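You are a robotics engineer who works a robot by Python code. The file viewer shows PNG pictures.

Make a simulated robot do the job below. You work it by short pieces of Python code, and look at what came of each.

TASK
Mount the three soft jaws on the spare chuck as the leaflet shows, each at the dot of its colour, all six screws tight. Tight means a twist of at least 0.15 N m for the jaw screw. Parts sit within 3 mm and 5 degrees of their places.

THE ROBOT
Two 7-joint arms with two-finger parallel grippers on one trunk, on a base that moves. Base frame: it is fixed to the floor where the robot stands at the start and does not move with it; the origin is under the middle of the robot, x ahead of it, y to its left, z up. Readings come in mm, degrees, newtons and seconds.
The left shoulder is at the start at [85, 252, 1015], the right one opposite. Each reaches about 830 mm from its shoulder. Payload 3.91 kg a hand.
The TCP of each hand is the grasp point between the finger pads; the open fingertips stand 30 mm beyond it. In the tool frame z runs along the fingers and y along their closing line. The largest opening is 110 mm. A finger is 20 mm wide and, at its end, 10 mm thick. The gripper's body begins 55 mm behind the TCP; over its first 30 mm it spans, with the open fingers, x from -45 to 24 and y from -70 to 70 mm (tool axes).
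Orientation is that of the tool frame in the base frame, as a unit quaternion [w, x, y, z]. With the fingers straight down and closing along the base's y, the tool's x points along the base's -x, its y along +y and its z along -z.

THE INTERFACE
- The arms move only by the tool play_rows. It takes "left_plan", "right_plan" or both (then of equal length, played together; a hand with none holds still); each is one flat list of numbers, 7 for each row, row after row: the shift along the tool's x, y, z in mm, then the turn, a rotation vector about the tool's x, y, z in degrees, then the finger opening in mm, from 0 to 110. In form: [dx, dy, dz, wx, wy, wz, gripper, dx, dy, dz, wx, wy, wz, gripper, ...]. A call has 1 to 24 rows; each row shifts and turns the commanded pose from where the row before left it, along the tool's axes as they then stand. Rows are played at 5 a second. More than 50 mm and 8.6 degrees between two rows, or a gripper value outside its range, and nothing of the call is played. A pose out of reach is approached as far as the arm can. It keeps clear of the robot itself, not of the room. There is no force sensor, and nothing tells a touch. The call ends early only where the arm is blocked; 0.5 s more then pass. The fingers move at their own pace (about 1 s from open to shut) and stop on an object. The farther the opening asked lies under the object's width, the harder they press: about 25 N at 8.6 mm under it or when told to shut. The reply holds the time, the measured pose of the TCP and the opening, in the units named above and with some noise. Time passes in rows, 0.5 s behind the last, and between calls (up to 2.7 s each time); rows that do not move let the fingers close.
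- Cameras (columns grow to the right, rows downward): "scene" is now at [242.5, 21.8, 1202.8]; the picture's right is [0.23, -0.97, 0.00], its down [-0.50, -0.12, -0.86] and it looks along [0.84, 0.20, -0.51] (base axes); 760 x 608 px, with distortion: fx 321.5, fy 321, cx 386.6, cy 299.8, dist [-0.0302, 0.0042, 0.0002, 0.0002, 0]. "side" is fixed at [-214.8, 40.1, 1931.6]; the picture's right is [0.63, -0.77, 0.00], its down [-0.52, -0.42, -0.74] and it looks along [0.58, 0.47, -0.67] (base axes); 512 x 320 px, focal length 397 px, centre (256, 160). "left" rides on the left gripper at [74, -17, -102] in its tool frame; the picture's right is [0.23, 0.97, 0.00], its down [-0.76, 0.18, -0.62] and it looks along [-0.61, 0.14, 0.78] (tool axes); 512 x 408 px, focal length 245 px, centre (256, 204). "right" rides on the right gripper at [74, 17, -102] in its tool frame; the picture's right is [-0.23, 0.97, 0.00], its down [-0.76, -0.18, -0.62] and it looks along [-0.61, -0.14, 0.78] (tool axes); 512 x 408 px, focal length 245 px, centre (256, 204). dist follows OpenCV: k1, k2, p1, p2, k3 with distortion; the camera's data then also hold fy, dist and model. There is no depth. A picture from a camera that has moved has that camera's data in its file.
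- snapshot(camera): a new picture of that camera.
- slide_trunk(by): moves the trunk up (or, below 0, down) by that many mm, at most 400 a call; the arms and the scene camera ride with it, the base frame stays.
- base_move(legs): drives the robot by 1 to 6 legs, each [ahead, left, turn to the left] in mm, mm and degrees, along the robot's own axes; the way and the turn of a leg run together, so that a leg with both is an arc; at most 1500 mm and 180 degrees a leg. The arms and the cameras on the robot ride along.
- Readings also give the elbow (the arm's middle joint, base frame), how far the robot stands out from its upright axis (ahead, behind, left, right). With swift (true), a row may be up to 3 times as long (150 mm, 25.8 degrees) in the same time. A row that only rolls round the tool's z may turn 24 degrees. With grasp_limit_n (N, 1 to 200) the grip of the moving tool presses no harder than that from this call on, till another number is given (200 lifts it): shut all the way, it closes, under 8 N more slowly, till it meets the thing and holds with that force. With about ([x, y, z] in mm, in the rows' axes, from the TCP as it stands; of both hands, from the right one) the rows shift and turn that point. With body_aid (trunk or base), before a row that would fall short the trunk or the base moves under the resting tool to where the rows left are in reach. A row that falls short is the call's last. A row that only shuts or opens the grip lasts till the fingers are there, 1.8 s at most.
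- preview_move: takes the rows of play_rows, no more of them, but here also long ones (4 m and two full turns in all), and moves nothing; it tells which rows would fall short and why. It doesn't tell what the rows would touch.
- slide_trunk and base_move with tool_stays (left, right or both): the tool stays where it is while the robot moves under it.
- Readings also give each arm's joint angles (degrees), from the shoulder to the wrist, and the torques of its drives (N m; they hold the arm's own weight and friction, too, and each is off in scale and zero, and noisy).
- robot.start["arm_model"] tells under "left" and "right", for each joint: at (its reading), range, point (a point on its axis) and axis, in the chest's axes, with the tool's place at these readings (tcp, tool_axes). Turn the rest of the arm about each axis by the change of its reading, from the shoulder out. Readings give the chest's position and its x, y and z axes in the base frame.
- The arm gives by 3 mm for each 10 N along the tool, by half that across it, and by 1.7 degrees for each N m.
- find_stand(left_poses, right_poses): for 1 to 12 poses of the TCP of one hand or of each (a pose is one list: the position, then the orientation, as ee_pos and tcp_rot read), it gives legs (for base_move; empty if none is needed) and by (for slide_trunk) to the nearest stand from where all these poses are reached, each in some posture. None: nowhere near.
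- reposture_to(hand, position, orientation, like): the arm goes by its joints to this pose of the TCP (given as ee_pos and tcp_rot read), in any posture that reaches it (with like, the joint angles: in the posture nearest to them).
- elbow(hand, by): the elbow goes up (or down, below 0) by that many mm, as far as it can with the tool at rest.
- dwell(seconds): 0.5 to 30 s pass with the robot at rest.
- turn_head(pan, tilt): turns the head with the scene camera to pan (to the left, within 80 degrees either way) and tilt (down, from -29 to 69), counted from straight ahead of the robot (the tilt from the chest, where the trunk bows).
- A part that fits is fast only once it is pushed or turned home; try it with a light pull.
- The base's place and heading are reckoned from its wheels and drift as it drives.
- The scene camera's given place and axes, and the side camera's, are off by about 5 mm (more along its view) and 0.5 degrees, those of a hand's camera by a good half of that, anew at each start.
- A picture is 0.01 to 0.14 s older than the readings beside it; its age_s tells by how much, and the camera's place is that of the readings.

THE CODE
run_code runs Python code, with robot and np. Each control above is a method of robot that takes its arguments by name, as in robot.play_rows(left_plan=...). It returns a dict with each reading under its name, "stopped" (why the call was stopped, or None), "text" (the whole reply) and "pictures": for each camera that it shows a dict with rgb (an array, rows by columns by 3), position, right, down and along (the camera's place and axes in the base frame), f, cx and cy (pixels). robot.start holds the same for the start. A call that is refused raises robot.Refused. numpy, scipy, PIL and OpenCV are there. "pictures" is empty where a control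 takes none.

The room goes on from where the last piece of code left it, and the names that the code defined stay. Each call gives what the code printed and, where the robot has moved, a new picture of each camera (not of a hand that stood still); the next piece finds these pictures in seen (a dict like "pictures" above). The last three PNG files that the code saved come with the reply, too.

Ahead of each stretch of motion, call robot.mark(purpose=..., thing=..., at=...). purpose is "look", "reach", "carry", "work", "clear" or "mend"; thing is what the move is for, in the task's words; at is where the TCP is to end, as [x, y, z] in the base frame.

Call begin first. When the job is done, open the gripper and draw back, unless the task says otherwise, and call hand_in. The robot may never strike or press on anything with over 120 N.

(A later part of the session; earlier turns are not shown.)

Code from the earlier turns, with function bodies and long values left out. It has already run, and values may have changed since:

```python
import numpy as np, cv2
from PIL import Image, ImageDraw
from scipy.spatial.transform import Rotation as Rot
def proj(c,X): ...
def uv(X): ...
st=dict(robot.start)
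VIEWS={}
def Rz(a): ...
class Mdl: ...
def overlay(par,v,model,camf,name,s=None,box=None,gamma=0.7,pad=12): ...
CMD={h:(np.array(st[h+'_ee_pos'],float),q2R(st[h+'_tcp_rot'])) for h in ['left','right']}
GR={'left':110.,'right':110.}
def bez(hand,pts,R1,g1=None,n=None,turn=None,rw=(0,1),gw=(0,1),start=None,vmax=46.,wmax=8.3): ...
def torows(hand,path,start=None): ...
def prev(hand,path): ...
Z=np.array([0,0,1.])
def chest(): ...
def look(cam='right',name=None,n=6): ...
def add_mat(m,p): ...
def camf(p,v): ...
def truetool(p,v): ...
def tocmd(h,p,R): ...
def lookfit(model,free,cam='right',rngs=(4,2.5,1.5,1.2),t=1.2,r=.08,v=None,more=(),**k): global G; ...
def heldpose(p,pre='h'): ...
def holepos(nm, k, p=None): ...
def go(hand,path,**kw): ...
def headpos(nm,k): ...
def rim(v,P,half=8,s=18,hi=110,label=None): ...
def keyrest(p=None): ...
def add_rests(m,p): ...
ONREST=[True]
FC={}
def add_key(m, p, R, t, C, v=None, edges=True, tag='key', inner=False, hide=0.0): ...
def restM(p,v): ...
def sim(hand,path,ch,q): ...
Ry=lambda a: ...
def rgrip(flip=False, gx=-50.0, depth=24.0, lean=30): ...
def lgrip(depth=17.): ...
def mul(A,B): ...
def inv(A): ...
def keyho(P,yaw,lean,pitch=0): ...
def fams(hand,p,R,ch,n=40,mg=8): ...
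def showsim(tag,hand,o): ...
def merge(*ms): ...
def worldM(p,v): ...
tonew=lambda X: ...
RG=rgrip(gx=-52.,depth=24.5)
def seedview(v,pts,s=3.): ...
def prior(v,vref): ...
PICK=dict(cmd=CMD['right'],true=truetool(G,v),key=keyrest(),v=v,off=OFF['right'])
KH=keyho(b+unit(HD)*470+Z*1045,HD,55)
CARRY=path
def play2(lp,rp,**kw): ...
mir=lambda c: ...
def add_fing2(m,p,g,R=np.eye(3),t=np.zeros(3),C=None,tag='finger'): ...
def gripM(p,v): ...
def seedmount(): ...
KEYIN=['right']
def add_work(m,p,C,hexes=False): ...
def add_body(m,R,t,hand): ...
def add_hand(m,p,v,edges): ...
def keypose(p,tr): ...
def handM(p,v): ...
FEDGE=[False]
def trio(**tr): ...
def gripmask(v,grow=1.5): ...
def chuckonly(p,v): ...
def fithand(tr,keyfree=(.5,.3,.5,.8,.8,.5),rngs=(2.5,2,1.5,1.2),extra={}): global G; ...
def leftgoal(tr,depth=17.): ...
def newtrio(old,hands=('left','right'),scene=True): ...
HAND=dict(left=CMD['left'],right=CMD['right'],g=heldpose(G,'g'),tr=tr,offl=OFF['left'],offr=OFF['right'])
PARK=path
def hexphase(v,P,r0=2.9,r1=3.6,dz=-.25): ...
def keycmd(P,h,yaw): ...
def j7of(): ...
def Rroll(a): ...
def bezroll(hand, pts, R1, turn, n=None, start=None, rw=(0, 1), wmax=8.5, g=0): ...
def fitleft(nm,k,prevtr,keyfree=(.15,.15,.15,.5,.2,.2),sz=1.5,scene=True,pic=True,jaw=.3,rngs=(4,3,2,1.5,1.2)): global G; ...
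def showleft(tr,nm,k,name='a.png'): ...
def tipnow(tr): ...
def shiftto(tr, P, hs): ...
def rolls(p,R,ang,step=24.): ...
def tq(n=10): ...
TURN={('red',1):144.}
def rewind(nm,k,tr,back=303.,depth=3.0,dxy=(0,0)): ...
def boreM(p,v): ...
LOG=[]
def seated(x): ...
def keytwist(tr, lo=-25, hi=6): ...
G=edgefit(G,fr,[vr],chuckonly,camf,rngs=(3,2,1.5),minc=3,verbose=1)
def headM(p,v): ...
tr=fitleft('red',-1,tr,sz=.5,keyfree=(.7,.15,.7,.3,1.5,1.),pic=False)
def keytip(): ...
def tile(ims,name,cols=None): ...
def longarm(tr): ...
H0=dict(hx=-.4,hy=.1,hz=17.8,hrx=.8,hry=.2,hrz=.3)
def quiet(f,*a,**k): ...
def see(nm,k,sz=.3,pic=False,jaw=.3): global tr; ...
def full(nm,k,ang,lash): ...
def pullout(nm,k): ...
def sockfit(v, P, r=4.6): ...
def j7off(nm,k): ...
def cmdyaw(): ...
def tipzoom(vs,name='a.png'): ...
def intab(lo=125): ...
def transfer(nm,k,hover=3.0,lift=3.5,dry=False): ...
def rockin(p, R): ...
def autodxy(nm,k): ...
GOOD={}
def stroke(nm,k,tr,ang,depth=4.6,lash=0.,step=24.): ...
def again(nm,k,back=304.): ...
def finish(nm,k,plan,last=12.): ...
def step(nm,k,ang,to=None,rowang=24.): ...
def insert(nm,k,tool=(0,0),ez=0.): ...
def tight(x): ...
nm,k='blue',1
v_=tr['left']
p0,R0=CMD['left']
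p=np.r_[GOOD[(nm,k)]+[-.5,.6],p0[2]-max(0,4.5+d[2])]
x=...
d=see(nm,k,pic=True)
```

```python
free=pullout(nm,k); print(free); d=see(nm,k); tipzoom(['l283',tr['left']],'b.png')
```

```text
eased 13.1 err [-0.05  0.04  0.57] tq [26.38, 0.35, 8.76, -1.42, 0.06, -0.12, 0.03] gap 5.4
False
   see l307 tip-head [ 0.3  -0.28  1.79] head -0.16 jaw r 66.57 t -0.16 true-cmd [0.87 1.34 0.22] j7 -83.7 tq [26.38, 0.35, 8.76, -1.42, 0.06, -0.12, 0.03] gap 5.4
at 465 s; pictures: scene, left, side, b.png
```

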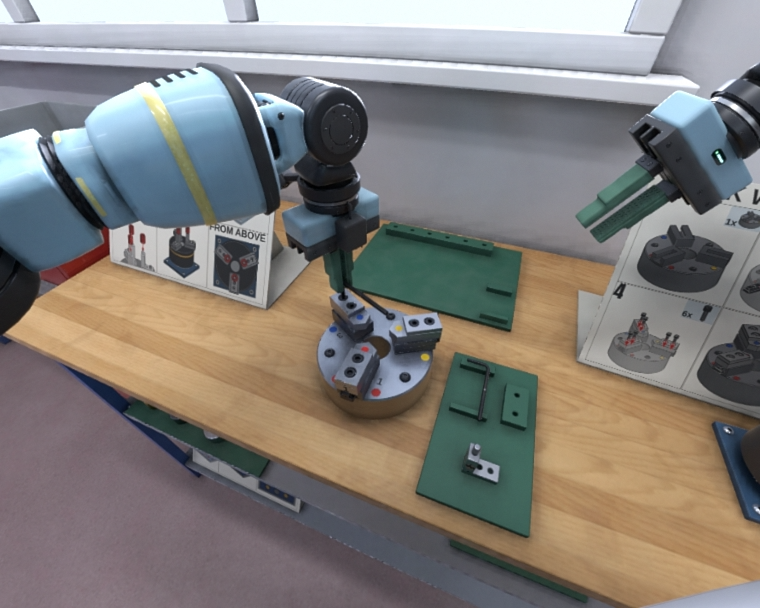

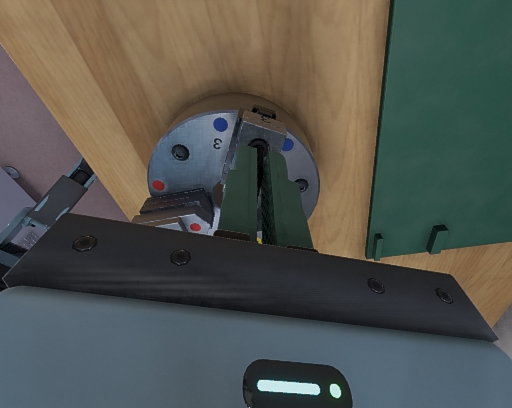

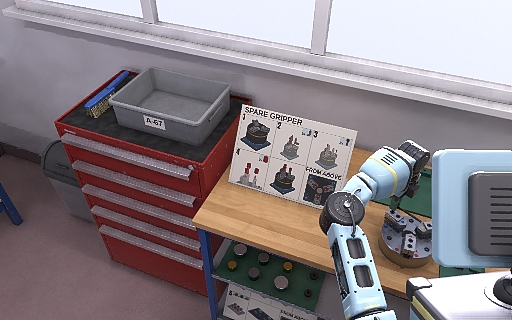

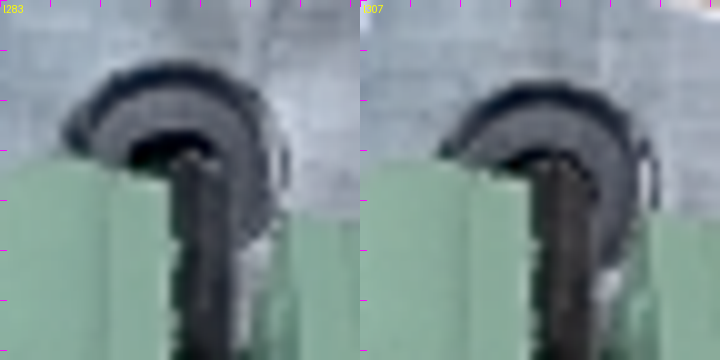

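```python
def vyaw(v):
    R=VIEWS[v]['cmd'][1]; return np.degrees(np.arctan2(-R[1,0],-R[0,0]))
after={('red',-1):('l179','l181',182),('red',1):('l197',None,198),('yellow',-1):('l229','l231',232),('yellow',1):('l257','l259',260),('blue',-1):('l281','l283',284)}
LV=[k_ for k_ in VIEWS if k_[0]=='l' and k_[1:].isdigit()]
ims=[]
for s_,(v0,v1,n0) in after.items():
    P=headpos(*s_); P[2]=holepos(*s_)[2]+.2; hs=[]; best=None
    for v in LV:
        if int(v[1:])<n0: continue
        c=camf(G,v); u_=proj(c,P)[0]
        if not(12<u_[0]<500 and 12<u_[1]<393): continue
        try: c_,o_=sockfit(v,P)
        except Exception: continue
        if o_[1] is None or np.linalg.norm(c_)>1.2: continue
        hs.append(o_[1][1]*np.exp(6j*np.radians(o_[1][0])))
        if best is None or o_[1][1]>best[0]: best=(o_[1][1],v)
    hs=np.array(hs); m=np.angle((hs*abs(hs)).sum()); dev=np.degrees(np.angle(hs*np.exp(-1j*m)))/6
    print(s_,'n',len(hs),'phase %.1f +- %.1f'%(np.degrees(m)/6%60,np.sqrt((dev**2*abs(hs)**2).sum()/(abs(hs)**2).sum())),'| key at full torque %.1f'%(vyaw(v0)%60),'| after easing',None if v1 is None else round(vyaw(v1)%60,1))
    ims.append(rim(best[1],P,label=str(s_)+best[1]))
W=ims[0].width; sheet=Image.new('RGB',(W*5,W))
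for i,im in enumerate(ims): sheet.paste(im,(i*W,0))
sheet.save('a.png')
for x in LOG: print(x[0],x[1],round(x[2]),x[3],x[4],end=' | ')
```

```text
('red', -1) n 35 phase 14.0 +- 3.8 | key at full torque 59.5 | after easing 12.6
('red', 1) n 26 phase 3.9 +- 3.0 | key at full torque 51.0 | after easing None
('yellow', -1) n 12 phase 12.5 +- 4.0 | key at full torque 57.5 | after easing 9.4
('yellow', 1) n 9 phase 53.3 +- 2.0 | key at full torque 35.6 | after easing 52.6
('blue', -1) n 6 phase 20.3 +- 2.4 | key at full torque 12.2 | after easing 18.3
red 1 829 0.01 5.5 | red 1 863 -0.05 5.5 | red 1 897 -0.08 5.5 | red 1 931 -0.03 5.5 | red 1 958 -0.06 5.5 | red 1 988 -0.02 5.5 | red 1 1018 0.05 5.5 | red 1 1048 -0.03 5.5 | red 1 1078 0.07 5.5 | red 1 1108 -0.04 5.5 | red 1 1138 -0.06 5.5 | red 1 1168 -0.01 5.5 | red 1 1198 0.01 5.5 | red 1 1228 0.01 5.5 | red 1 1255 -0.05 5.5 | red 1 1285 -0.06 5.5 | red 1 1315 -0.01 5.5 | red 1 1345 -0.02 5.5 | red 1 1375 -0.02 5.5 | red 1 1405 -0.03 5.5 | red 1 1435 0.02 5.5 | red 1 1465 -0.25 5.8 | red 1 1470 -0.24 6.7 | red -1 1284 -0.03 5.4 | red -1 1332 -0.05 5.4 | red -1 1380 -0.09 5.4 | red -1 1404 0.06 5.4 | red -1 1428 -0.03 5.4 | red -1 1440 -0.06 5.4 | red -1 1452 -0.11 5.5 | red -1 1464 -0.27 6.0 | red 1 1459 -0.1 5.2 | red 1 1464 -0.24 5.7 | yellow -1 1410 -0.03 5.3 | yellow -1 1440 -0.15 5.4 | yellow -1 1445 -0.14 5.4 | yellow -1 1450 -0.2 5.4 | yellow -1 1455 -0.22 5.5 | yellow -1 1460 -0.28 5.8 | yellow 1 1410 0.02 5.5 | yellow 1 1440 -0.06 5.5 | yellow 1 1452 -0.18 5.6 | yellow 1 1458 -0.2 5.7 | yellow 1 1464 -0.22 5.7 | yellow 1 1470 -0.23 6.7 | blue -1 1410 -0.01 5.5 | blue -1 1440 -0.09 5.6 | blue -1 1452 -0.24 5.7 | blue -1 1459 -0.28 6.0 | blue 1 1416 0.04 5.5 | blue 1 1440 -0.02 5.5 | blue 1 1452 -0.2 5.6 | blue 1 1459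 -0.25 6.0 |
at 465 s; pictures: a.png
```

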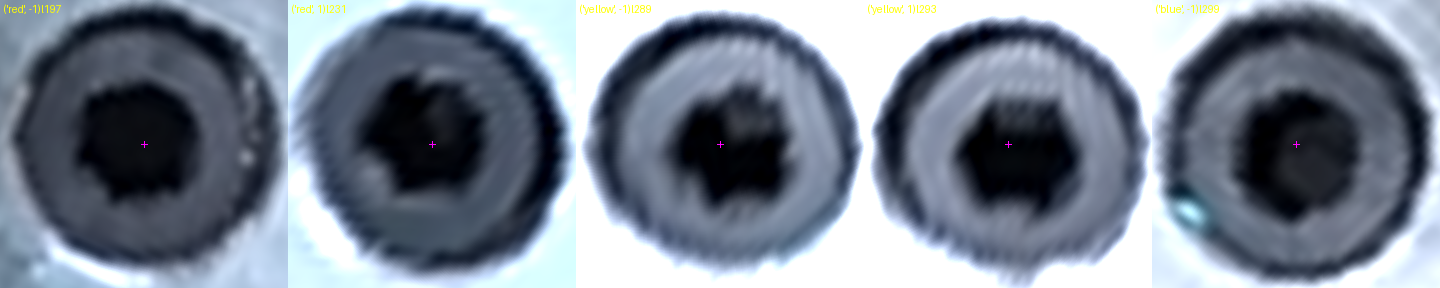

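```python
print(HAND); print('PARK',[(p.round(),round(g)) for p,R,g in PARK]); print('CARRY',[p.round() for p,R,g in CARRY]); print(PICK)
print(CMD['right'],GR, st['right_joint angles'],st['left_joint angles'],chest()[0])
print(keyrest(), RG, KH)
```

```text
{'left': (array([ 645.97,  147.31, 1059.47]), array([[-0.71, -0.42,  0.56],
       [-0.7 ,  0.42, -0.57],
       [ 0.01, -0.8 , -0.59]])), 'right': (array([ 707.25,  160.53, 1056.09]), array([[-0.7 , -0.3 , -0.64],
       [-0.71,  0.29,  0.64],
       [-0.  ,  0.91, -0.42]])), 'g': (array([51.75,  0.46, 23.32]), array([[ 1.  , -0.  ,  0.01],
       [ 0.01, -0.5 , -0.87],
       [ 0.01,  0.87, -0.5 ]])), 'tr': {'left': 'l121', 'right': 'r122', 'scene': 's123'}, 'offl': (array([-0.29,  1.05, -0.44]), array([[ 1.  , -0.  ,  0.01],
       [ 0.  ,  1.  , -0.  ],
       [-0.01,  0.  ,  1.  ]])), 'offr': (array([-0.28,  0.06,  1.57]), array([[ 1., -0.,  0.],
       [ 0.,  1.,  0.],
       [-0., -0.,  1.]]))}
PARK [(array([ 707.,  161., 1056.]), 16), (array([ 712.,  155., 1059.]), 18), (array([ 728.,  139., 1071.]), 18), (array([ 750.,  115., 1081.]), 19), (array([ 775.,   87., 1089.]), 20), (array([ 801.,   56., 1095.]), 20), (array([ 828.,   25., 1100.]), 20), (array([ 852.,   -5., 1104.]), 21), (array([ 874.,  -30., 1106.]), 22), (array([ 890.,  -50., 1108.]), 22)]
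CARRY [array([935.,  43., 897.]), array([935.,  43., 907.]), array([934.,  44., 915.]), array([933.,  44., 925.]), array([932.,  45., 936.]), array([929.,  46., 947.]), array([925.,  49., 959.]), array([919.,  51., 971.]), array([912.,  55., 983.]), array([904.,  59., 995.]), array([ 894.,   64., 1006.]), array([ 884.,   70., 1016.]), array([ 872.,   76., 1025.]), array([ 860.,   82., 1033.]), array([ 847.,   89., 1040.]), array([ 833.,   95., 1046.]), array([ 820.,  102., 1051.]), array([ 806.,  109., 1055.]), array([ 793.,  116., 1058.]), array([ 780.,  123., 1060.]), array([ 767.,  130., 1061.]), array([ 755.,  136., 1062.]), array([ 744.,  142., 1061.]), array([ 733.,  147., 1061.]), array([ 724.,  152., 1059.]), array([ 715.,  157., 1058.]), array([ 707.,  161., 1056.])]
{'cmd': (array([934.53,  43.4 , 890.55]), array([[ 0.96,  0.24,  0.14],
       [ 0.28, -0.83, -0.48],
       [-0.  ,  0.5 , -0.87]])), 'true': (array([935.34,  46.29, 894.73]), array([[ 0.96,  0.24,  0.14],
       [ 0.28, -0.83, -0.48],
       [-0.  ,  0.5 , -0.86]])), 'key': (array([988.3 ,  48.62, 872.51]), array([[ 0.96,  0.  , -0.28],
       [ 0.28,  0.  ,  0.96],
       [ 0.  , -1.  ,  0.  ]])), 'v': 'r111', 'off': (array([0.81, 2.89, 4.18]), array([[ 1.  , -0.  , -0.  ],
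       [ 0.  ,  1.  ,  0.01],
       [ 0.  , -0.01,  1.  ]]))}
(array([ 890.,  -50., 1108.]), array([[-0.82, -0.46, -0.35],
       [-0.58,  0.65,  0.5 ],
       [-0.  ,  0.61, -0.8 ]])) {'left': 0, 'right': np.float64(22.0)} [137.8, 67.1, -86.9, 97.9, -53.0, 82.4, -134.5] [131.1, 6.4, -93.7, 67.5, 101.6, -92.7, -83.7] [ 361.6 -153.2 1114.8]
(array([988.3 ,  48.62, 872.51]), array([[ 0.96,  0.  , -0.28],
       [ 0.28,  0.  ,  0.96],
       [ 0.  , -1.  ,  0.  ]])) (array([-52.  , -21.22,  12.25]), array([[ 1.  ,  0.  ,  0.  ],
       [ 0.  , -0.5 ,  0.87],
       [ 0.  , -0.87, -0.5 ]])) (array([ 654.68,  140.1 , 1045.  ]), array([[-0.7 , -0.41,  0.58],
       [-0.71,  0.4 , -0.58],
       [ 0.  , -0.82, -0.57]]))
at 465 s; pictures: none, as the robot has not moved
```

```python
from scipy.optimize import least_squares
c=camf(G,tr['scene'])
def back(c,u,z): 
    r=least_squares(lambda x:proj(c,np.r_[x,z])[0]-u,[700.,200.]); return np.r_[r.x,z]
LF=[back(c,u,857.) for u in((111,262),(268,307),(316,255))]; print('left leaflet foot',np.round(LF))
def handpts(h,p,R,g=6):
    sy=-17 if h=='left' else 17
    P=[[0,s*(g/2+5),z] for s in(-1,1) for z in(30,10,-10,-30,-50)]+[[x,y,z] for x in(-45,24) for y in(-70,0,70) for z in(-55,-85)]+[[74,sy,-102],[95,sy,-110],[0,0,-130],[0,0,-190]]
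    return p+np.array(P,float)@R.T
def keypts(p,R):
    t,Rk=mul((p,R),heldpose(G,'h')); return np.array([t+Rk@[0,0,z] for z in(0,16,33)]+[t+Rk@[-x,0,0] for x in(20,40,52,65,80,92)])
G.update(H0)
pL,RL=HAND['left']; pR,RR=HAND['right']; p0,R0=CMD['left']; print(cmdyaw())
lp=[(p0+Z*8,R0,0)]; lp+=bezroll('left',[p0+Z*50,pL+[15,15,-5],pL],RL,45.2-cmdyaw(),start=lp[-1],rw=(0,1),wmax=8.5); print(len(lp))
showsim('left','left',sim('left',lp,chest(),st['left_joint angles']))
n=len(lp)+2; pre=pR-RR[:,2]*45
rp=bez('right',[pre+[70,-75,30],pre-RR[:,2]*25,pre],RR,22,n=n-4); rp+=[(pR-RR[:,2]*s,RR,22) for s in(33,20,8,0)]
lp+=[lp[-1]]*(len(rp)-len(lp)); print(len(rp))
showsim('right','right',sim('right',rp,chest(),st['right_joint angles']))
for a,b in zip(lp,rp):
    K=keypts(*a[:2]); HL=handpts('left',*a[:2]); HR=handpts('right',*b[:2],22)
    dm=lambda A,B:np.linalg.norm(A[:,None]-B[None],axis=2).min()
    seg_=np.linspace(LF[0],LF[1],20)
    print(a[0].round(),b[0].round(),'key z',K[:,2].min().round(),'hand z',HL[:,2].min().round(),'key-right',dm(K,HR).round(),'left-right',dm(HL,HR).round(),'leaflet xy',dm(np.r_[K,HL][:,:2],seg_[:,:2]).round())
fl=lambda h,p:[x for r_ in torows(h,p) for x in r_]
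if len(lp)<=24: print(robot.preview_move(left_plan=fl('left',lp),right_plan=fl('right',rp))['text'])
```

```text
left leaflet foot [[558. 783. 857.]
 [683. 387. 857.]
 [853. 436. 857.]]
-98.5247826386634
20
  left       end [128.  40. -89. 111. 121. -44.  62.] e 0.0 min margins [38. 29. 54. 33. 43. 22. 89.] elbow end [ 344.  276. 1147.] max u [ 479.  143. 1175.]
22
  right      end [ 120.   41.  -85.  101.  -46.   41. -138.] e 0.0 min margins [ 33.  64.  60.  42. 112.  34.  32.] elbow end [ 771. -505. 1109.] max u [ 771. -505. 1109.]
[ 721.  221. 1009.] [ 884.  -43. 1108.] key z 958.0 hand z 979.0 key-right 241.0 left-right 202.0 leaflet xy 78.0
[ 721.  221. 1013.] [ 878.  -35. 1107.] key z 962.0 hand z 983.0 key-right 218.0 left-right 200.0 leaflet xy 70.0
[ 720.  220. 1018.] [ 871.  -25. 1107.] key z 968.0 hand z 988.0 key-right 196.0 left-right 198.0 leaflet xy 68.0
[ 718.  218. 1023.] [ 862.  -15. 1106.] key z 973.0 hand z 993.0 key-right 173.0 left-right 195.0 leaflet xy 72.0
[ 716.  216. 1028.] [ 854.   -4. 1106.] key z 979.0 hand z 998.0 key-right 152.0 left-right 192.0 leaflet xy 82.0
[ 712.  212. 1033.] [ 844.    7. 1104.] key z 984.0 hand z 1003.0 key-right 131.0 left-right 181.0 leaflet xy 97.0
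[ 708.  208. 1037.] [ 835.   19. 1103.] key z 989.0 hand z 1008.0 key-right 112.0 left-right 167.0 leaflet xy 113.0
[ 703.  204. 1041.] [ 825.   31. 1102.] key z 993.0 hand z 1013.0 key-right 96.0 left-right 155.0 leaflet xy 104.0
[ 698.  199. 1044.] [ 814.   44. 1100.] key z 997.0 hand z 1016.0 key-right 82.0 left-right 138.0 leaflet xy 99.0
[ 693.  193. 1046.] [ 804.   56. 1098.] key z 1001.0 hand z 1018.0 key-right 71.0 left-right 122.0 leaflet xy 99.0
[ 687.  188. 1049.] [ 794.   68. 1096.] key z 1004.0 hand z 1021.0 key-right 62.0 left-right 108.0 leaflet xy 102.0
[ 682.  183. 1051.] [ 784.   79. 1093.] key z 1007.0 hand z 1023.0 key-right 57.0 left-right 98.0 leaflet xy 110.0
[ 676.  177. 1052.] [ 774.   90. 1090.] key z 1010.0 hand z 1025.0 key-right 53.0 left-right 91.0 leaflet xy 115.0
[ 671.  172. 1054.] [ 765.  101. 1088.] key z 1013.0 hand z 1026.0 key-right 49.0 left-right 84.0 leaflet xy 112.0
[ 666.  167. 1055.] [ 757.  110. 1085.] key z 1016.0 hand z 1028.0 key-right 42.0 left-right 72.0 leaflet xy 112.0
[ 661.  162. 1056.] [ 749.  119. 1081.] key z 1019.0 hand z 1029.0 key-right 37.0 left-right 62.0 leaflet xy 116.0
[ 657.  158. 1057.] [ 742.  126. 1078.] key z 1021.0 hand z 1030.0 key-right 32.0 left-right 56.0 leaflet xy 123.0
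[ 653.  154. 1058.] [ 736.  132. 1075.] key z 1024.0 hand z 1032.0 key-right 29.0 left-right 53.0 leaflet xy 132.0
[ 649.  150. 1059.] [ 729.  139. 1070.] key z 1027.0 hand z 1033.0 key-right 23.0 left-right 52.0 leaflet xy 143.0
[ 646.  147. 1059.] [ 720.  148. 1064.] key z 1030.0 hand z 1035.0 key-right 18.0 left-right 53.0 leaflet xy 154.0
[ 646.  147. 1059.] [ 712.  155. 1059.] key z 1030.0 hand z 1035.0 key-right 15.0 left-right 53.0 leaflet xy 154.0
[ 646.  147. 1059.] [ 707.  161. 1056.] key z 1030.0 hand z 1035.0 key-right 18.0 left-right 53.0 leaflet xy 154.0
every row is in reach
at 465 s; pictures: scene, side
```

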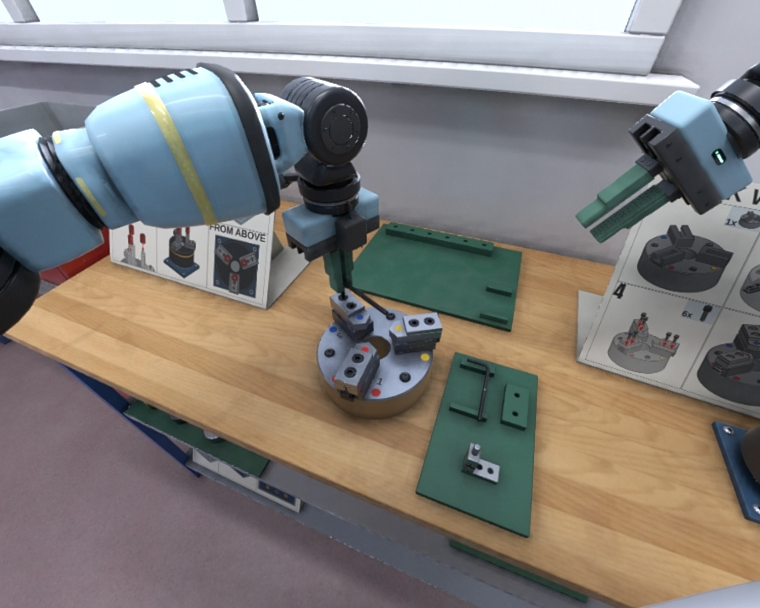

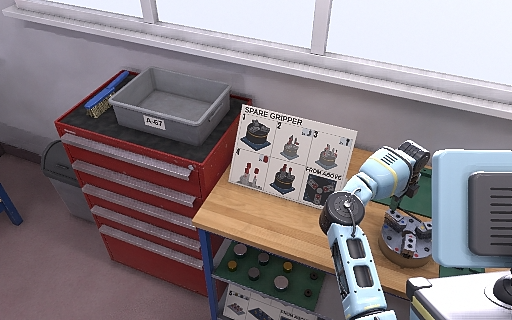

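```python
lp=lp[:20]; rp=bez('right',[pre+[70,-75,30],pre-RR[:,2]*25,pre],RR,22,n=20); rp+=[(pR-RR[:,2]*s,RR,22) for s in(30,16,6,0)]; lp+=[lp[-1]]*4
robot.mark(purpose='carry',thing='hex key, from the left hand to the right',at=[float(x) for x in pL])
play2(lp,rp)
tr=newtrio(HAND['tr']); FEDGE[0]=True; G.update(H0); KEYIN[0]='left'
fithand(tr,(.3,.2,.3,.5,.5,.6))
ims=[]
for h,hw,s_ in(('left',75,6),('right',75,6),('scene',55,8)):
    u_=proj(camf(G,tr[h]),keypose(G,tr)[0]+keypose(G,tr)[1]@[-30,0,5])[0].round(); ims.append(overlay(G,tr[h],handM,camf,None,box=np.r_[u_-hw,u_+hw],s=s_,gamma=.7))
tile(ims[:2],'a.png'); tile(ims[2:],'b.png')
```

```text
24 rows: every row is in reach
left t 469.7 pos [ 644.5  149.  1058.5] err [-1.47  1.69 -0.97] rot err [ 0.05 -0.09 -0.92] gap 5.4 
   q [129.0, 39.8, -89.4, 110.4, 123.0, -44.6, 60.0] tq [21.22, -0.45, 9.99, -1.09, 0.38, 1.07, -0.04] elbow uv [ 346.81  276.02 1145.1 ] chest [361.6, -153.5, 1112.6]
right t 469.7 pos [ 706.9  162.7 1056.9] err [-0.35  2.17  0.81] rot err [-0.28 -0.39  0.12] gap 21.4 
   q [119.6, 40.9, -84.0, 101.3, -47.2, 42.1, -136.9] tq [17.28, -0.17, 9.37, -0.69, 0.43, -0.64, 0.02] elbow uv [ 768.75 -504.34 1104.8 ] chest [361.6, -153.5, 1112.6]
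n {'l309': 604, 'r310': 750, 's311': 780} med|r|px 0.22
hx=-0.88(0.09), hy=0.19(0.14), hz=17.58(0.10), hrx=0.72(0.32), hry=0.68(0.10), hrz=-0.63(0.19)
true [ 645.18  149.28 1058.05] true-cmd [-0.79  1.97 -1.42] [ 0.1   0.01 -0.76]
key in left [-0.88  0.19 17.58] [ 0.72  0.68 -0.63]
true [ 707.26  161.55 1056.89] true-cmd [0.02 1.02 0.79] [-0.16 -0.2   0.08]
key in right [51.88  0.54 23.43] [-0.75 -0.85  1.71]
at 470 s; pictures: scene, right, left, side, a.png, b.png
```

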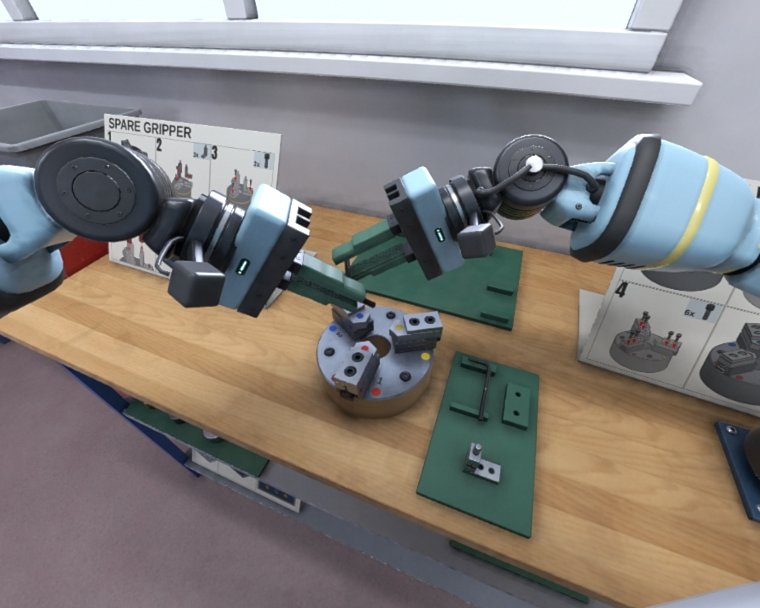

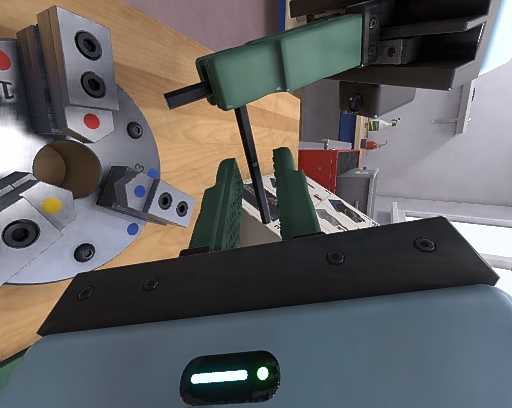

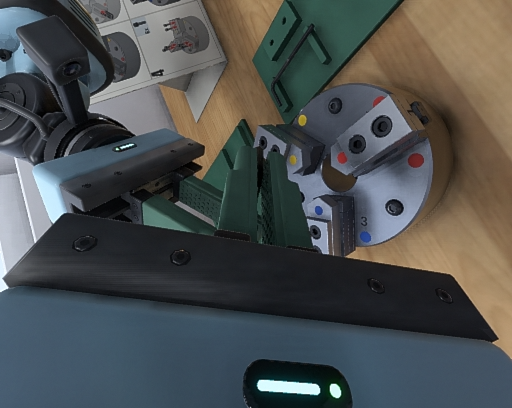

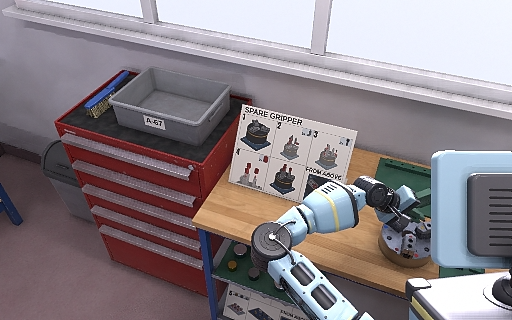

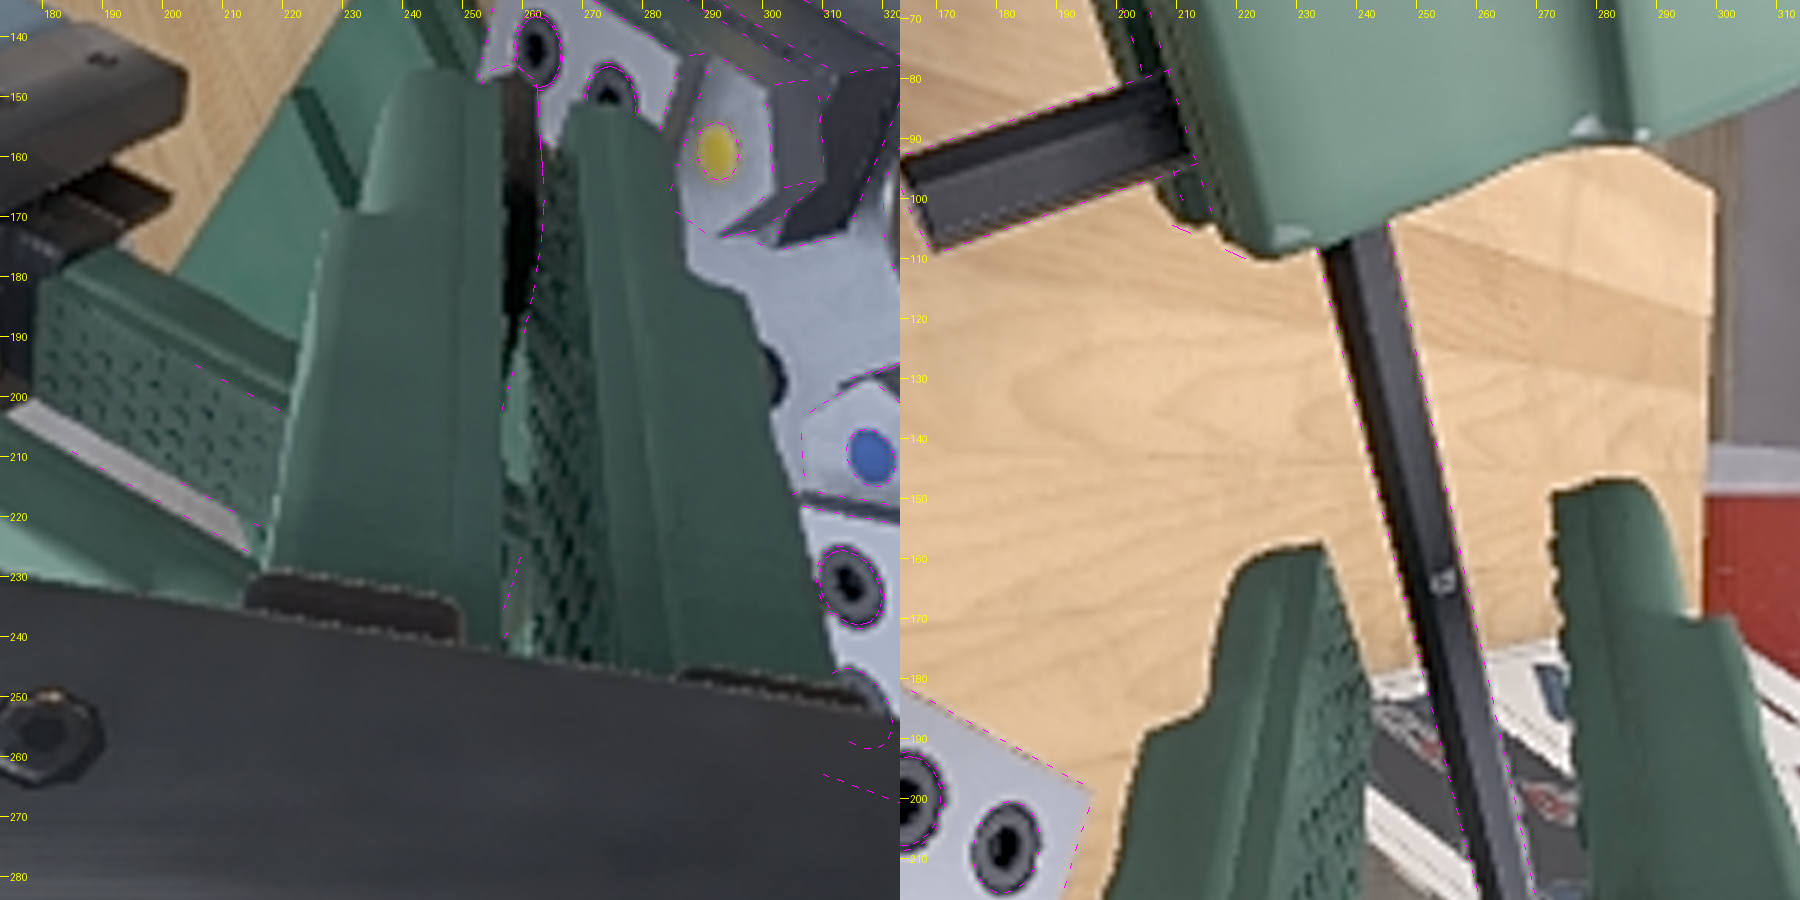

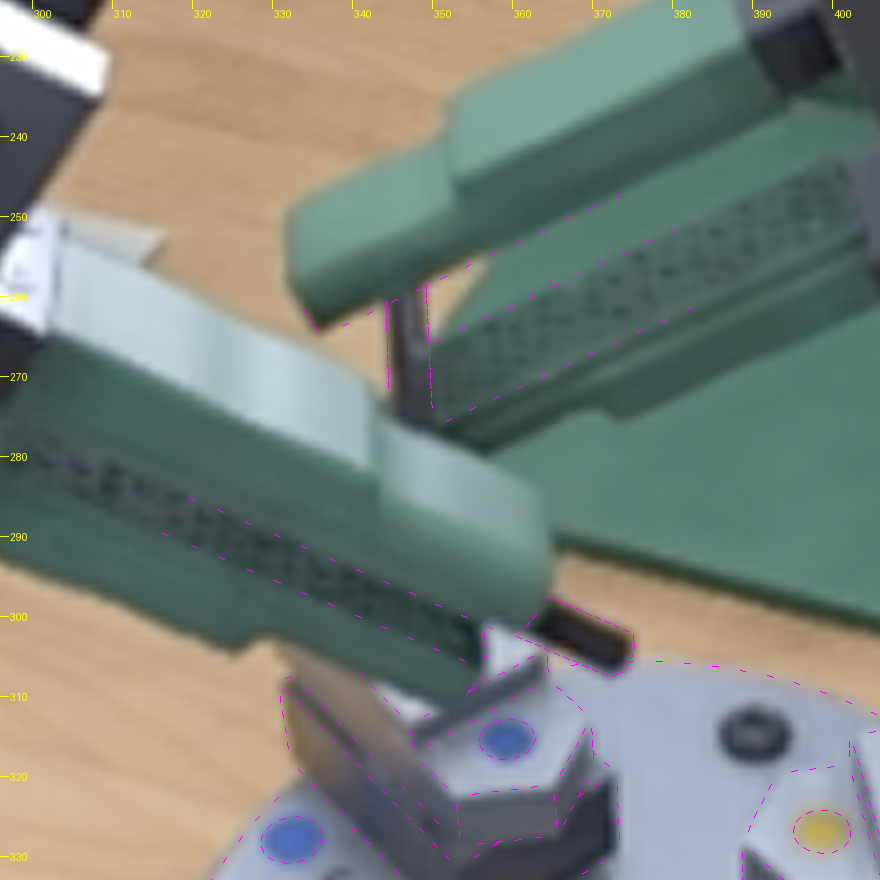

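```python
gt=(np.array([51.8,0.,23.3]),RG[1].T)
pt,Rt=mul(keypose(G,tr),inv(gt)); pc_,Rc_=tocmd('right',pt,Rt); print(pc_-CMD['right'][0],Rot.from_matrix(Rc_@CMD['right'][1].T).as_rotvec(degrees=True))
robot.mark(purpose='reach',thing='hex key, taken over by the right hand',at=[float(x) for x in pc_])
go('right',[(pc_,Rc_,14),(pc_,Rc_,0)])
print(st['right_finger_gap'],st['left_finger_gap'],st['left_joint torques'])
tr=newtrio(tr); fithand(tr,(.3,.2,.3,.5,.5,.6))
ims=[]
for h,hw,s_ in(('right',75,6),('scene',55,8)):
    u_=proj(camf(G,tr[h]),keypose(G,tr)[0]+keypose(G,tr)[1]@[-30,0,5])[0].round(); ims.append(overlay(G,tr[h],handM,camf,None,box=np.r_[u_-hw,u_+hw],s=s_,gamma=.7))
tile(ims,'a.png')
```

```text
[ 0.47 -1.12 -0.92] [-0.32  1.37 -1.49]
2 rows: every row is in reach | sill 240.0
right t 470.4 pos [ 707.7  160.6 1056.9] err [-0.02  1.18  1.72] rot err [ 0.09 -0.05 -0.08] gap 5.3 
   q [119.3, 41.8, -84.2, 102.5, -47.4, 40.2, -135.3] tq [17.59, -0.71, 9.34, -0.77, 0.62, -0.66, 0.03] elbow uv [ 771.32 -511.48 1103.5 ] chest [361.7, -153.5, 1112.6]
5.3 5.4 [20.93, -0.23, 9.97, -0.63, 0.2, 1.28, 0.04]
n {'l312': 595, 'r313': 706, 's314': 768} med|r|px 0.22
hx=-1.19(0.10), hy=0.24(0.15), hz=17.46(0.11), hrx=0.72(0.33), hry=0.50(0.17), hrz=-1.15(0.27)
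true [ 645.06  149.24 1058.29] true-cmd [-0.91  1.93 -1.19] [ 0.02  0.14 -0.88]
key in left [-1.19  0.24 17.46] [ 0.72  0.5  -1.15]
true [ 707.9   160.18 1056.1 ] true-cmd [0.18 0.76 0.93] [-0.06 -0.07 -0.05]
key in right [51.65  0.17 23.6 ] [0.13 0.6  0.21]
at 470 s; pictures: scene, right, side, a.png
```

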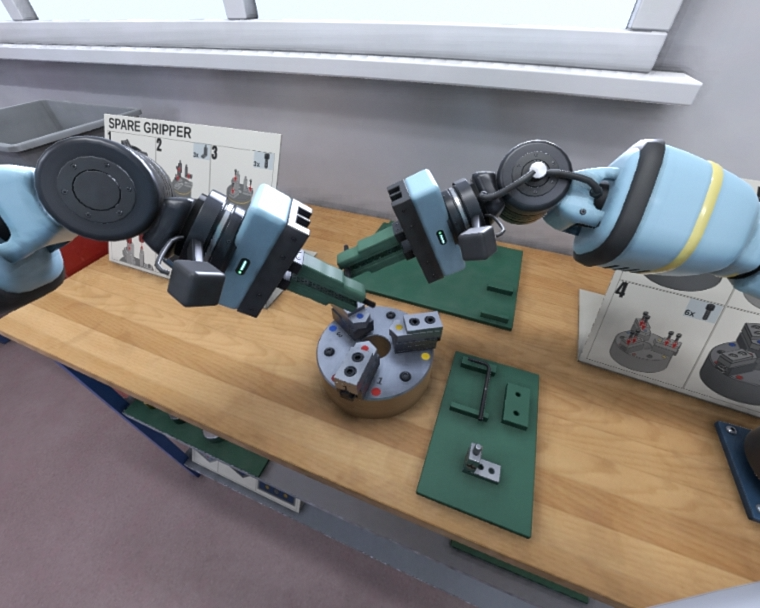

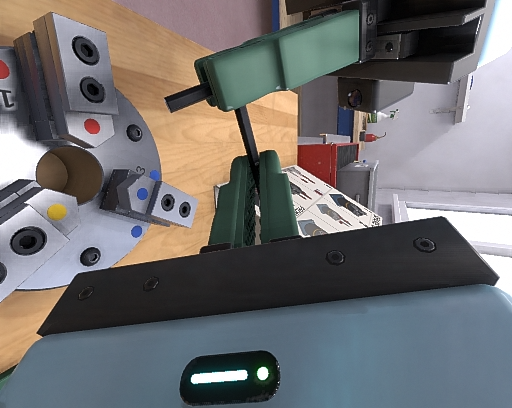

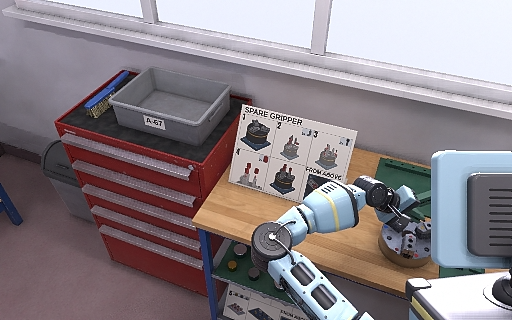

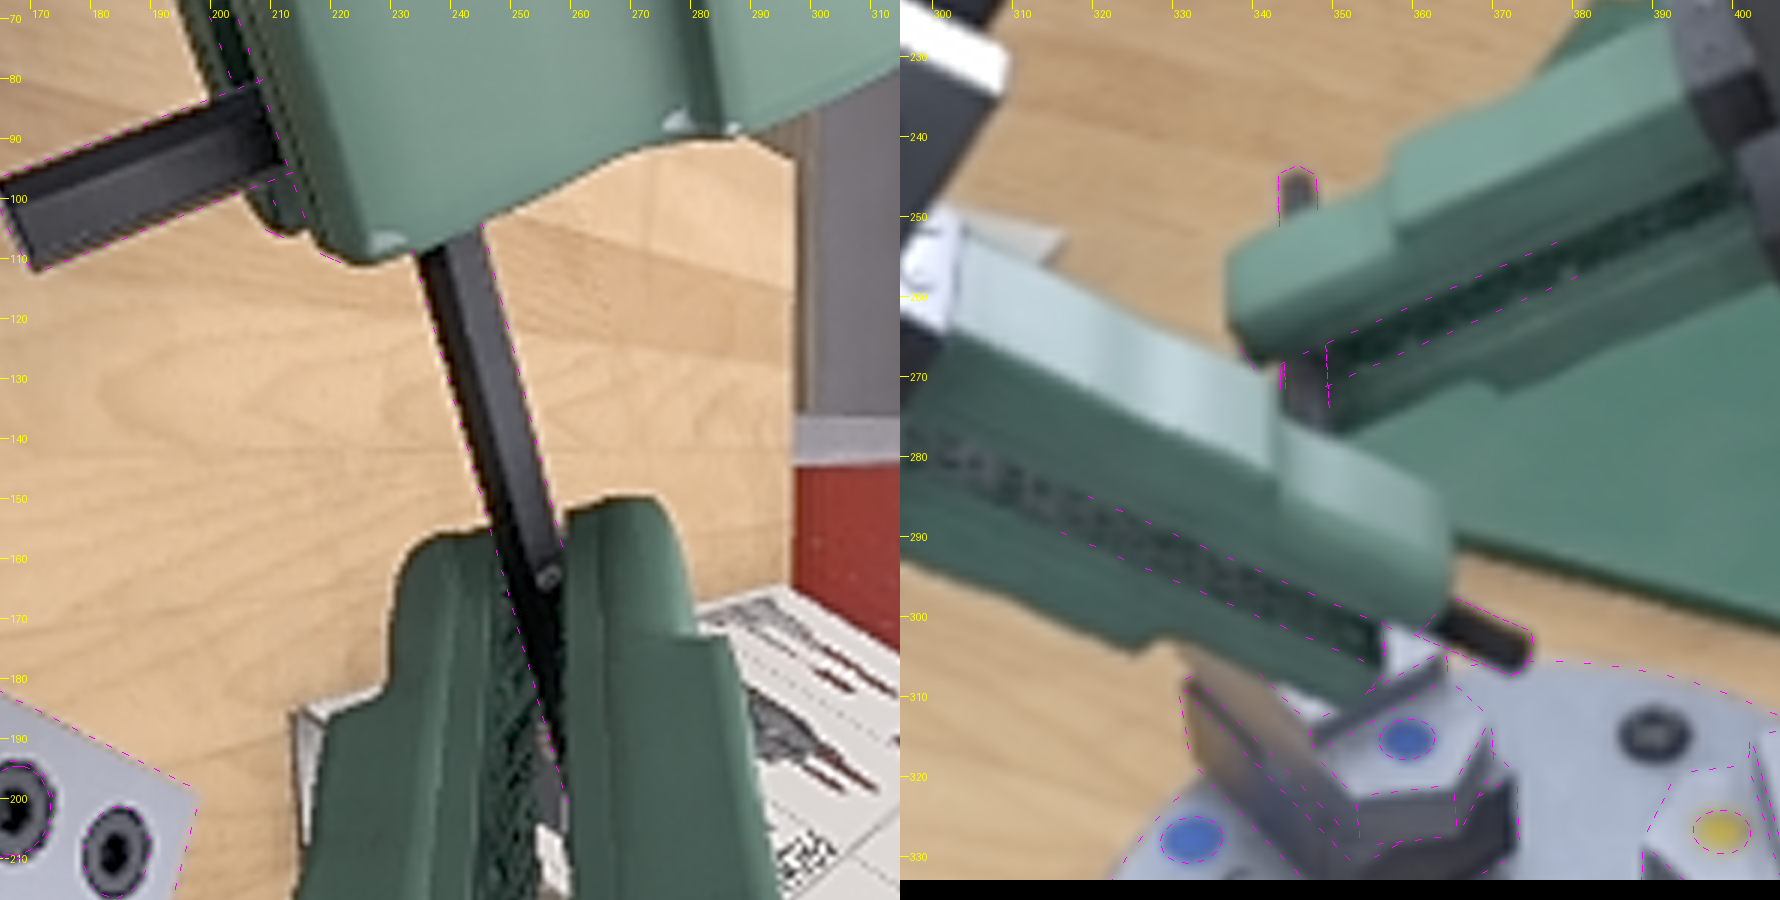

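```python
T_,R_=mul(inv(truetool(G,tr['right'])),keypose(G,tr)); rv=Rot.from_matrix(R_@G['#gR0'].T).as_rotvec(degrees=True)
G.update(gx=T_[0],gy=T_[1],gz=T_[2],grx=rv[0],gry=rv[1],grz=rv[2]); print(T_,rv)
p0,R0=CMD['left']
for dist,up in((110,0),(130,-15),(150,-25)):
    lp=[(p0,R0,20),(p0-R0[:,2]*8,R0,22)]; lp+=bez('left',[p0-R0[:,2]*70,p0-R0[:,2]*dist+Z*up],R0,60,start=lp[-1],n=5)
    print(dist,lp[-1][0].round(),prev('left',lp)); showsim('left','left',sim('left',lp,chest(),st['left_joint angles']))
    print('   px',proj(camf(G,tr['scene']),handpts('left',*lp[-1][:2],60))[[0,5]].round(), 'leaflet',np.linalg.norm(handpts('left',*lp[-1][:2],60)[:,None,:2]-np.linspace(LF[0],LF[1],20)[None,:,:2],axis=2).min().round())
print([round(np.degrees(Rot.from_matrix(R.T@PICK['cmd'][1]).magnitude()),1) for p,R,g in CARRY])
rp=[(p,R,0) for p,R,g in CARRY[25:1:-1]]; print(len(rp),prev('right',rp)); o=sim('right',rp,chest(),st['right_joint angles']); showsim('right','right',o)
print([uv(x[2])[0].round() for x in o[::3]])
print(np.degrees(Rot.from_matrix(CMD['right'][1].T@rp[0][1]).magnitude()))
```

```text
[51.65  0.17 23.6 ] [-0.17  0.61  0.17]
110 [ 584.  210. 1125.] every row is in reach
  left       end [133.  51. -83. 109. 133. -58.  54.] e 0.0 min margins [ 37.  63.  57.  33.  31.  57. 111.] elbow end [ 279.  298. 1159.] max u [ 343.  276. 1149.]
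   px [[274. 225.]
 [244. 280.]] leaflet 150.0
130 [ 573.  222. 1122.] every row is in reach
  left       end [132.  53. -83. 109. 134. -59.  52.] e 0.0 min margins [ 38.  63.  57.  33.  30.  56. 111.] elbow end [ 267.  302. 1154.] max u [ 343.  276. 1149.]
   px [[256. 229.]
 [228. 283.]] leaflet 150.0
150 [ 561.  233. 1124.] every row is in reach
  left       end [132.  55. -82. 108. 135. -61.  50.] e 0.0 min margins [ 38.  63.  57.  33.  29.  54. 111.] elbow end [ 256.  304. 1152.] max u [ 343.  276. 1149.]
   px [[236. 229.]
 [210. 283.]] leaflet 150.0
[np.float64(0.0), np.float64(0.0), np.float64(8.5), np.float64(17.0), np.float64(25.5), np.float64(33.9), np.float64(42.4), np.float64(50.9), np.float64(59.3), np.float64(67.8), np.float64(76.2), np.float64(84.7), np.float64(93.1), np.float64(101.5), np.float64(109.9), np.float64(118.2), np.float64(126.5), np.float64(134.9), np.float64(143.1), np.float64(151.4), np.float64(159.6), np.float64(167.8), np.float64(175.9), np.float64(176.0), np.float64(168.0), np.float64(160.1), np.float64(152.2)]
24 every row is in reach
  right      end [ 130.   22. -116.   67.  -86.  102.   62.] e 0.0 min margins [16. 45. 26. 19. 38. 13. 47.] elbow end [ 764. -397. 1150.] max u [ 767. -522. 1126.]
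[array([ 767., -522., 1126.]), array([ 736., -539., 1236.]), array([ 739., -541., 1229.]), array([ 739., -518., 1241.]), array([ 742., -487., 1243.]), array([ 748., -457., 1230.]), array([ 756., -430., 1203.]), array([ 762., -407., 1171.])]
7.291924737970446
at 470 s; pictures: scene, side
```

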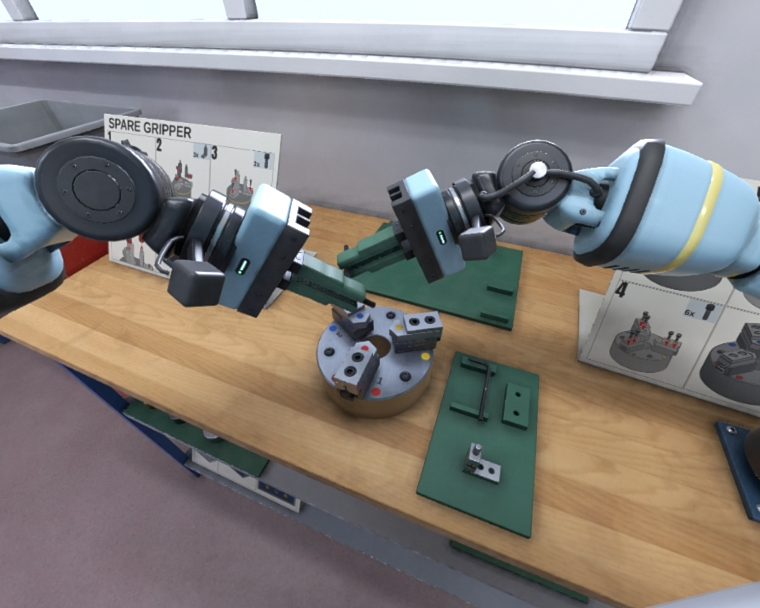

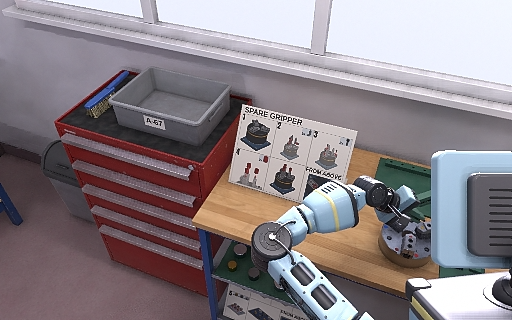

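```python
p0,R0=CMD['left']; lp=[(p0,R0,20),(p0-R0[:,2]*8,R0,22)]; lp+=bez('left',[p0-R0[:,2]*70,p0-R0[:,2]*130-Z*15],R0,60,start=lp[-1],n=5)
full_=[(p,R,0) for p,R,g in CARRY[25:0:-1]]; hold=(*CMD['right'],0)
rp=[hold]*(len(lp)-1)+full_[:1]
robot.mark(purpose='clear',thing='left hand off the hex key',at=[float(x) for x in lp[-1][0]])
play2(lp,rp); KEYIN[0]='right'
assert 5<st['right_finger_gap']<6
robot.mark(purpose='carry',thing='hex key, back to its rests',at=[float(x) for x in PICK['cmd'][0]])
go('right',full_[1:])
```

```text
7 rows: every row is in reach
left t 473.1 pos [ 573.4  223.8 1121.9] err [0.81 1.93 0.25] rot err [ 0.16 -0.09 -0.75] gap 59.8 
   q [131.1, 53.3, -82.8, 108.6, 134.1, -59.4, 50.5] tq [19.29, -2.01, 9.35, -1.36, 0.61, 0.96, 0.01] elbow uv [ 269.41  303.06 1156.5 ] chest [361.7, -152.9, 1116.5]
right t 473.1 pos [ 713.8  156.8 1058.9] err [-1.04  0.18  1.12] rot err [-0.23 -0.12  0.06] gap 5.6 
   q [124.4, 43.8, -90.3, 106.8, -54.3, 33.6, -125.4] tq [17.79, -0.17, 9.43, -1.27, 0.26, -0.84, 0.04] elbow uv [ 769.27 -520.46 1132.3 ] chest [361.7, -152.9, 1116.5]
24 rows: every row is in reach | sill 159.0
right t 478.3 pos [934.7  42.7 907.7] err [ 0.17 -0.7   1.15] rot err [ 0.07  0.16 -0.03] gap 5.6 
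   q [126.4, 22.2, -110.9, 63.7, -86.7, 104.7, 67.7] tq [21.35, -0.32, 6.88, -1.93, -0.12, 0.38, 0.0] elbow uv [ 766.64 -396.97 1134.3 ] chest [361.9, -152.9, 1116.0]
at 478 s; pictures: scene, right, left, side
```

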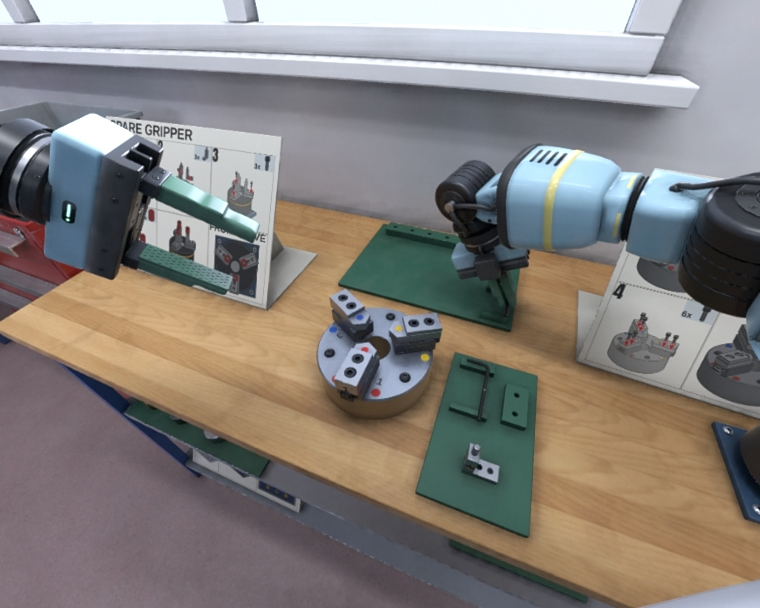

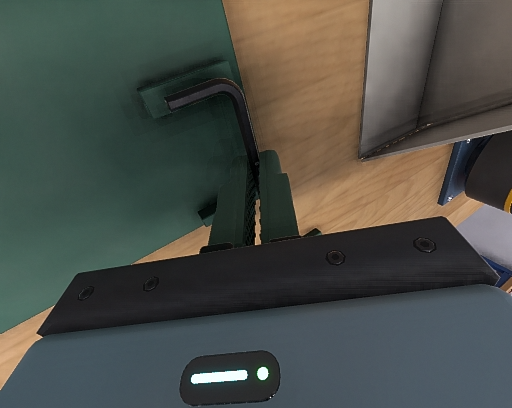

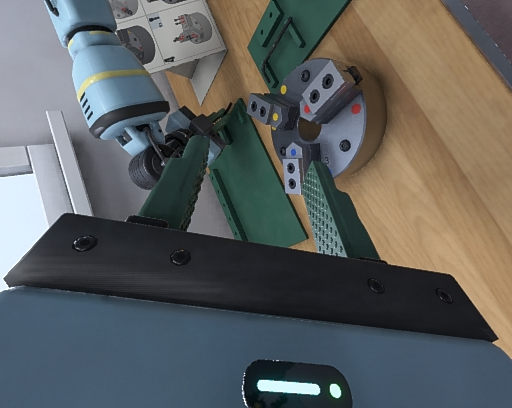

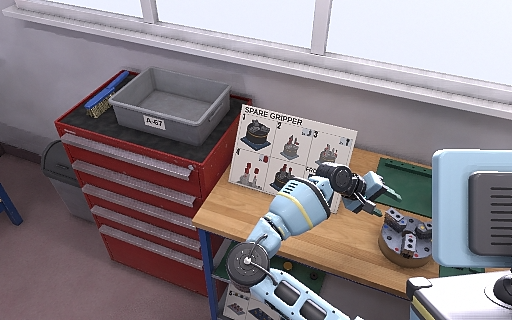

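```python
def placeM(p,v):
    m=Mdl(); add_mat(m,p); add_rests(m,p); C=camf(p,v)['position']
    t,R=mul(truetool(p,VH[0]),heldpose(p,'g')); add_key(m,p,R,t,C,v)
    return m.done()
VH=[look('right')]; v=VH[0]
print([(k_,[round(G['_%s_%d'%(k_,i)],2) for i in range(6)],(VIEWS[k_]['tcp'][0]-VIEWS[k_]['cmd'][0]).round(2),VIEWS[k_]['cmd'][0].round(1),VIEWS[k_]['stand']) for k_ in ['r108','r109','r110','r111','r112'] if k_ in VIEWS and '_%s_0'%k_ in G])
for i in range(6): G['_%s_%d'%(v,i)]=0.
FC.clear(); ONREST[0]=False
v=lookfit(placeM,{'gx':(None,.3),'gy':(None,.2),'gz':(None,.3),'grx':(None,.8),'gry':(None,1.),'grz':(None,.5)},v=v,t=2.,rngs=(5,4,2.5,1.5,1.2))
t,R=mul(truetool(G,v),heldpose(G,'g')); t0,R0k=keyrest(); print('key - rest',t-t0,Rot.from_matrix(R@R0k.T).as_rotvec(degrees=True))
tile([overlay(G,v,placeM,camf,None,box=np.array([110,30,340,260]),s=4,gamma=.5),overlay(G,'r111',restM,camf,None,box=np.array([110,30,340,260]),s=4,gamma=.5)],'a.png')
```

```text
[('r109', [np.float64(-1.24), np.float64(-2.39), np.float64(-1.72), np.float64(-0.01), np.float64(0.0), np.float64(-0.0)], array([-1.23, -0.33,  0.09]), array([928.6,  61. , 922.1]), 2), ('r110', [np.float64(-1.42), np.float64(-1.29), np.float64(-2.15), np.float64(-0.01), np.float64(0.01), np.float64(-0.0)], array([-0.92, -0.14,  1.84]), array([934.5,  44.5, 893.3]), 2), ('r111', [np.float64(-2.36), np.float64(-0.73), np.float64(-2.48), np.float64(0.01), np.float64(0.01), np.float64(0.0)], array([-0.53,  1.8 ,  2.15]), array([934.5,  43.4, 890.6]), 2)]
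n {'r315': 134} med|r|px 0.14
gx=51.99(0.10), gy=0.37(0.10), gz=23.74(0.26), grx=-0.29(0.70), gry=0.83(0.63), grz=0.31(0.27), _r315_0=-2.70(0.24), _r315_1=-1.44(0.26), _r315_2=2.46(0.30), _r315_3=-0.01(0.08), _r315_4=0.01(0.08), _r315_5=-0.03(0.06)
true [933.35  43.2  905.21] true-cmd [-1.18 -0.2  -1.34] [0.06 0.05 0.07]
key - rest [-1.67 -2.68 12.2 ] [ 0.37 -0.69  0.16]
at 478 s; pictures: a.png
```

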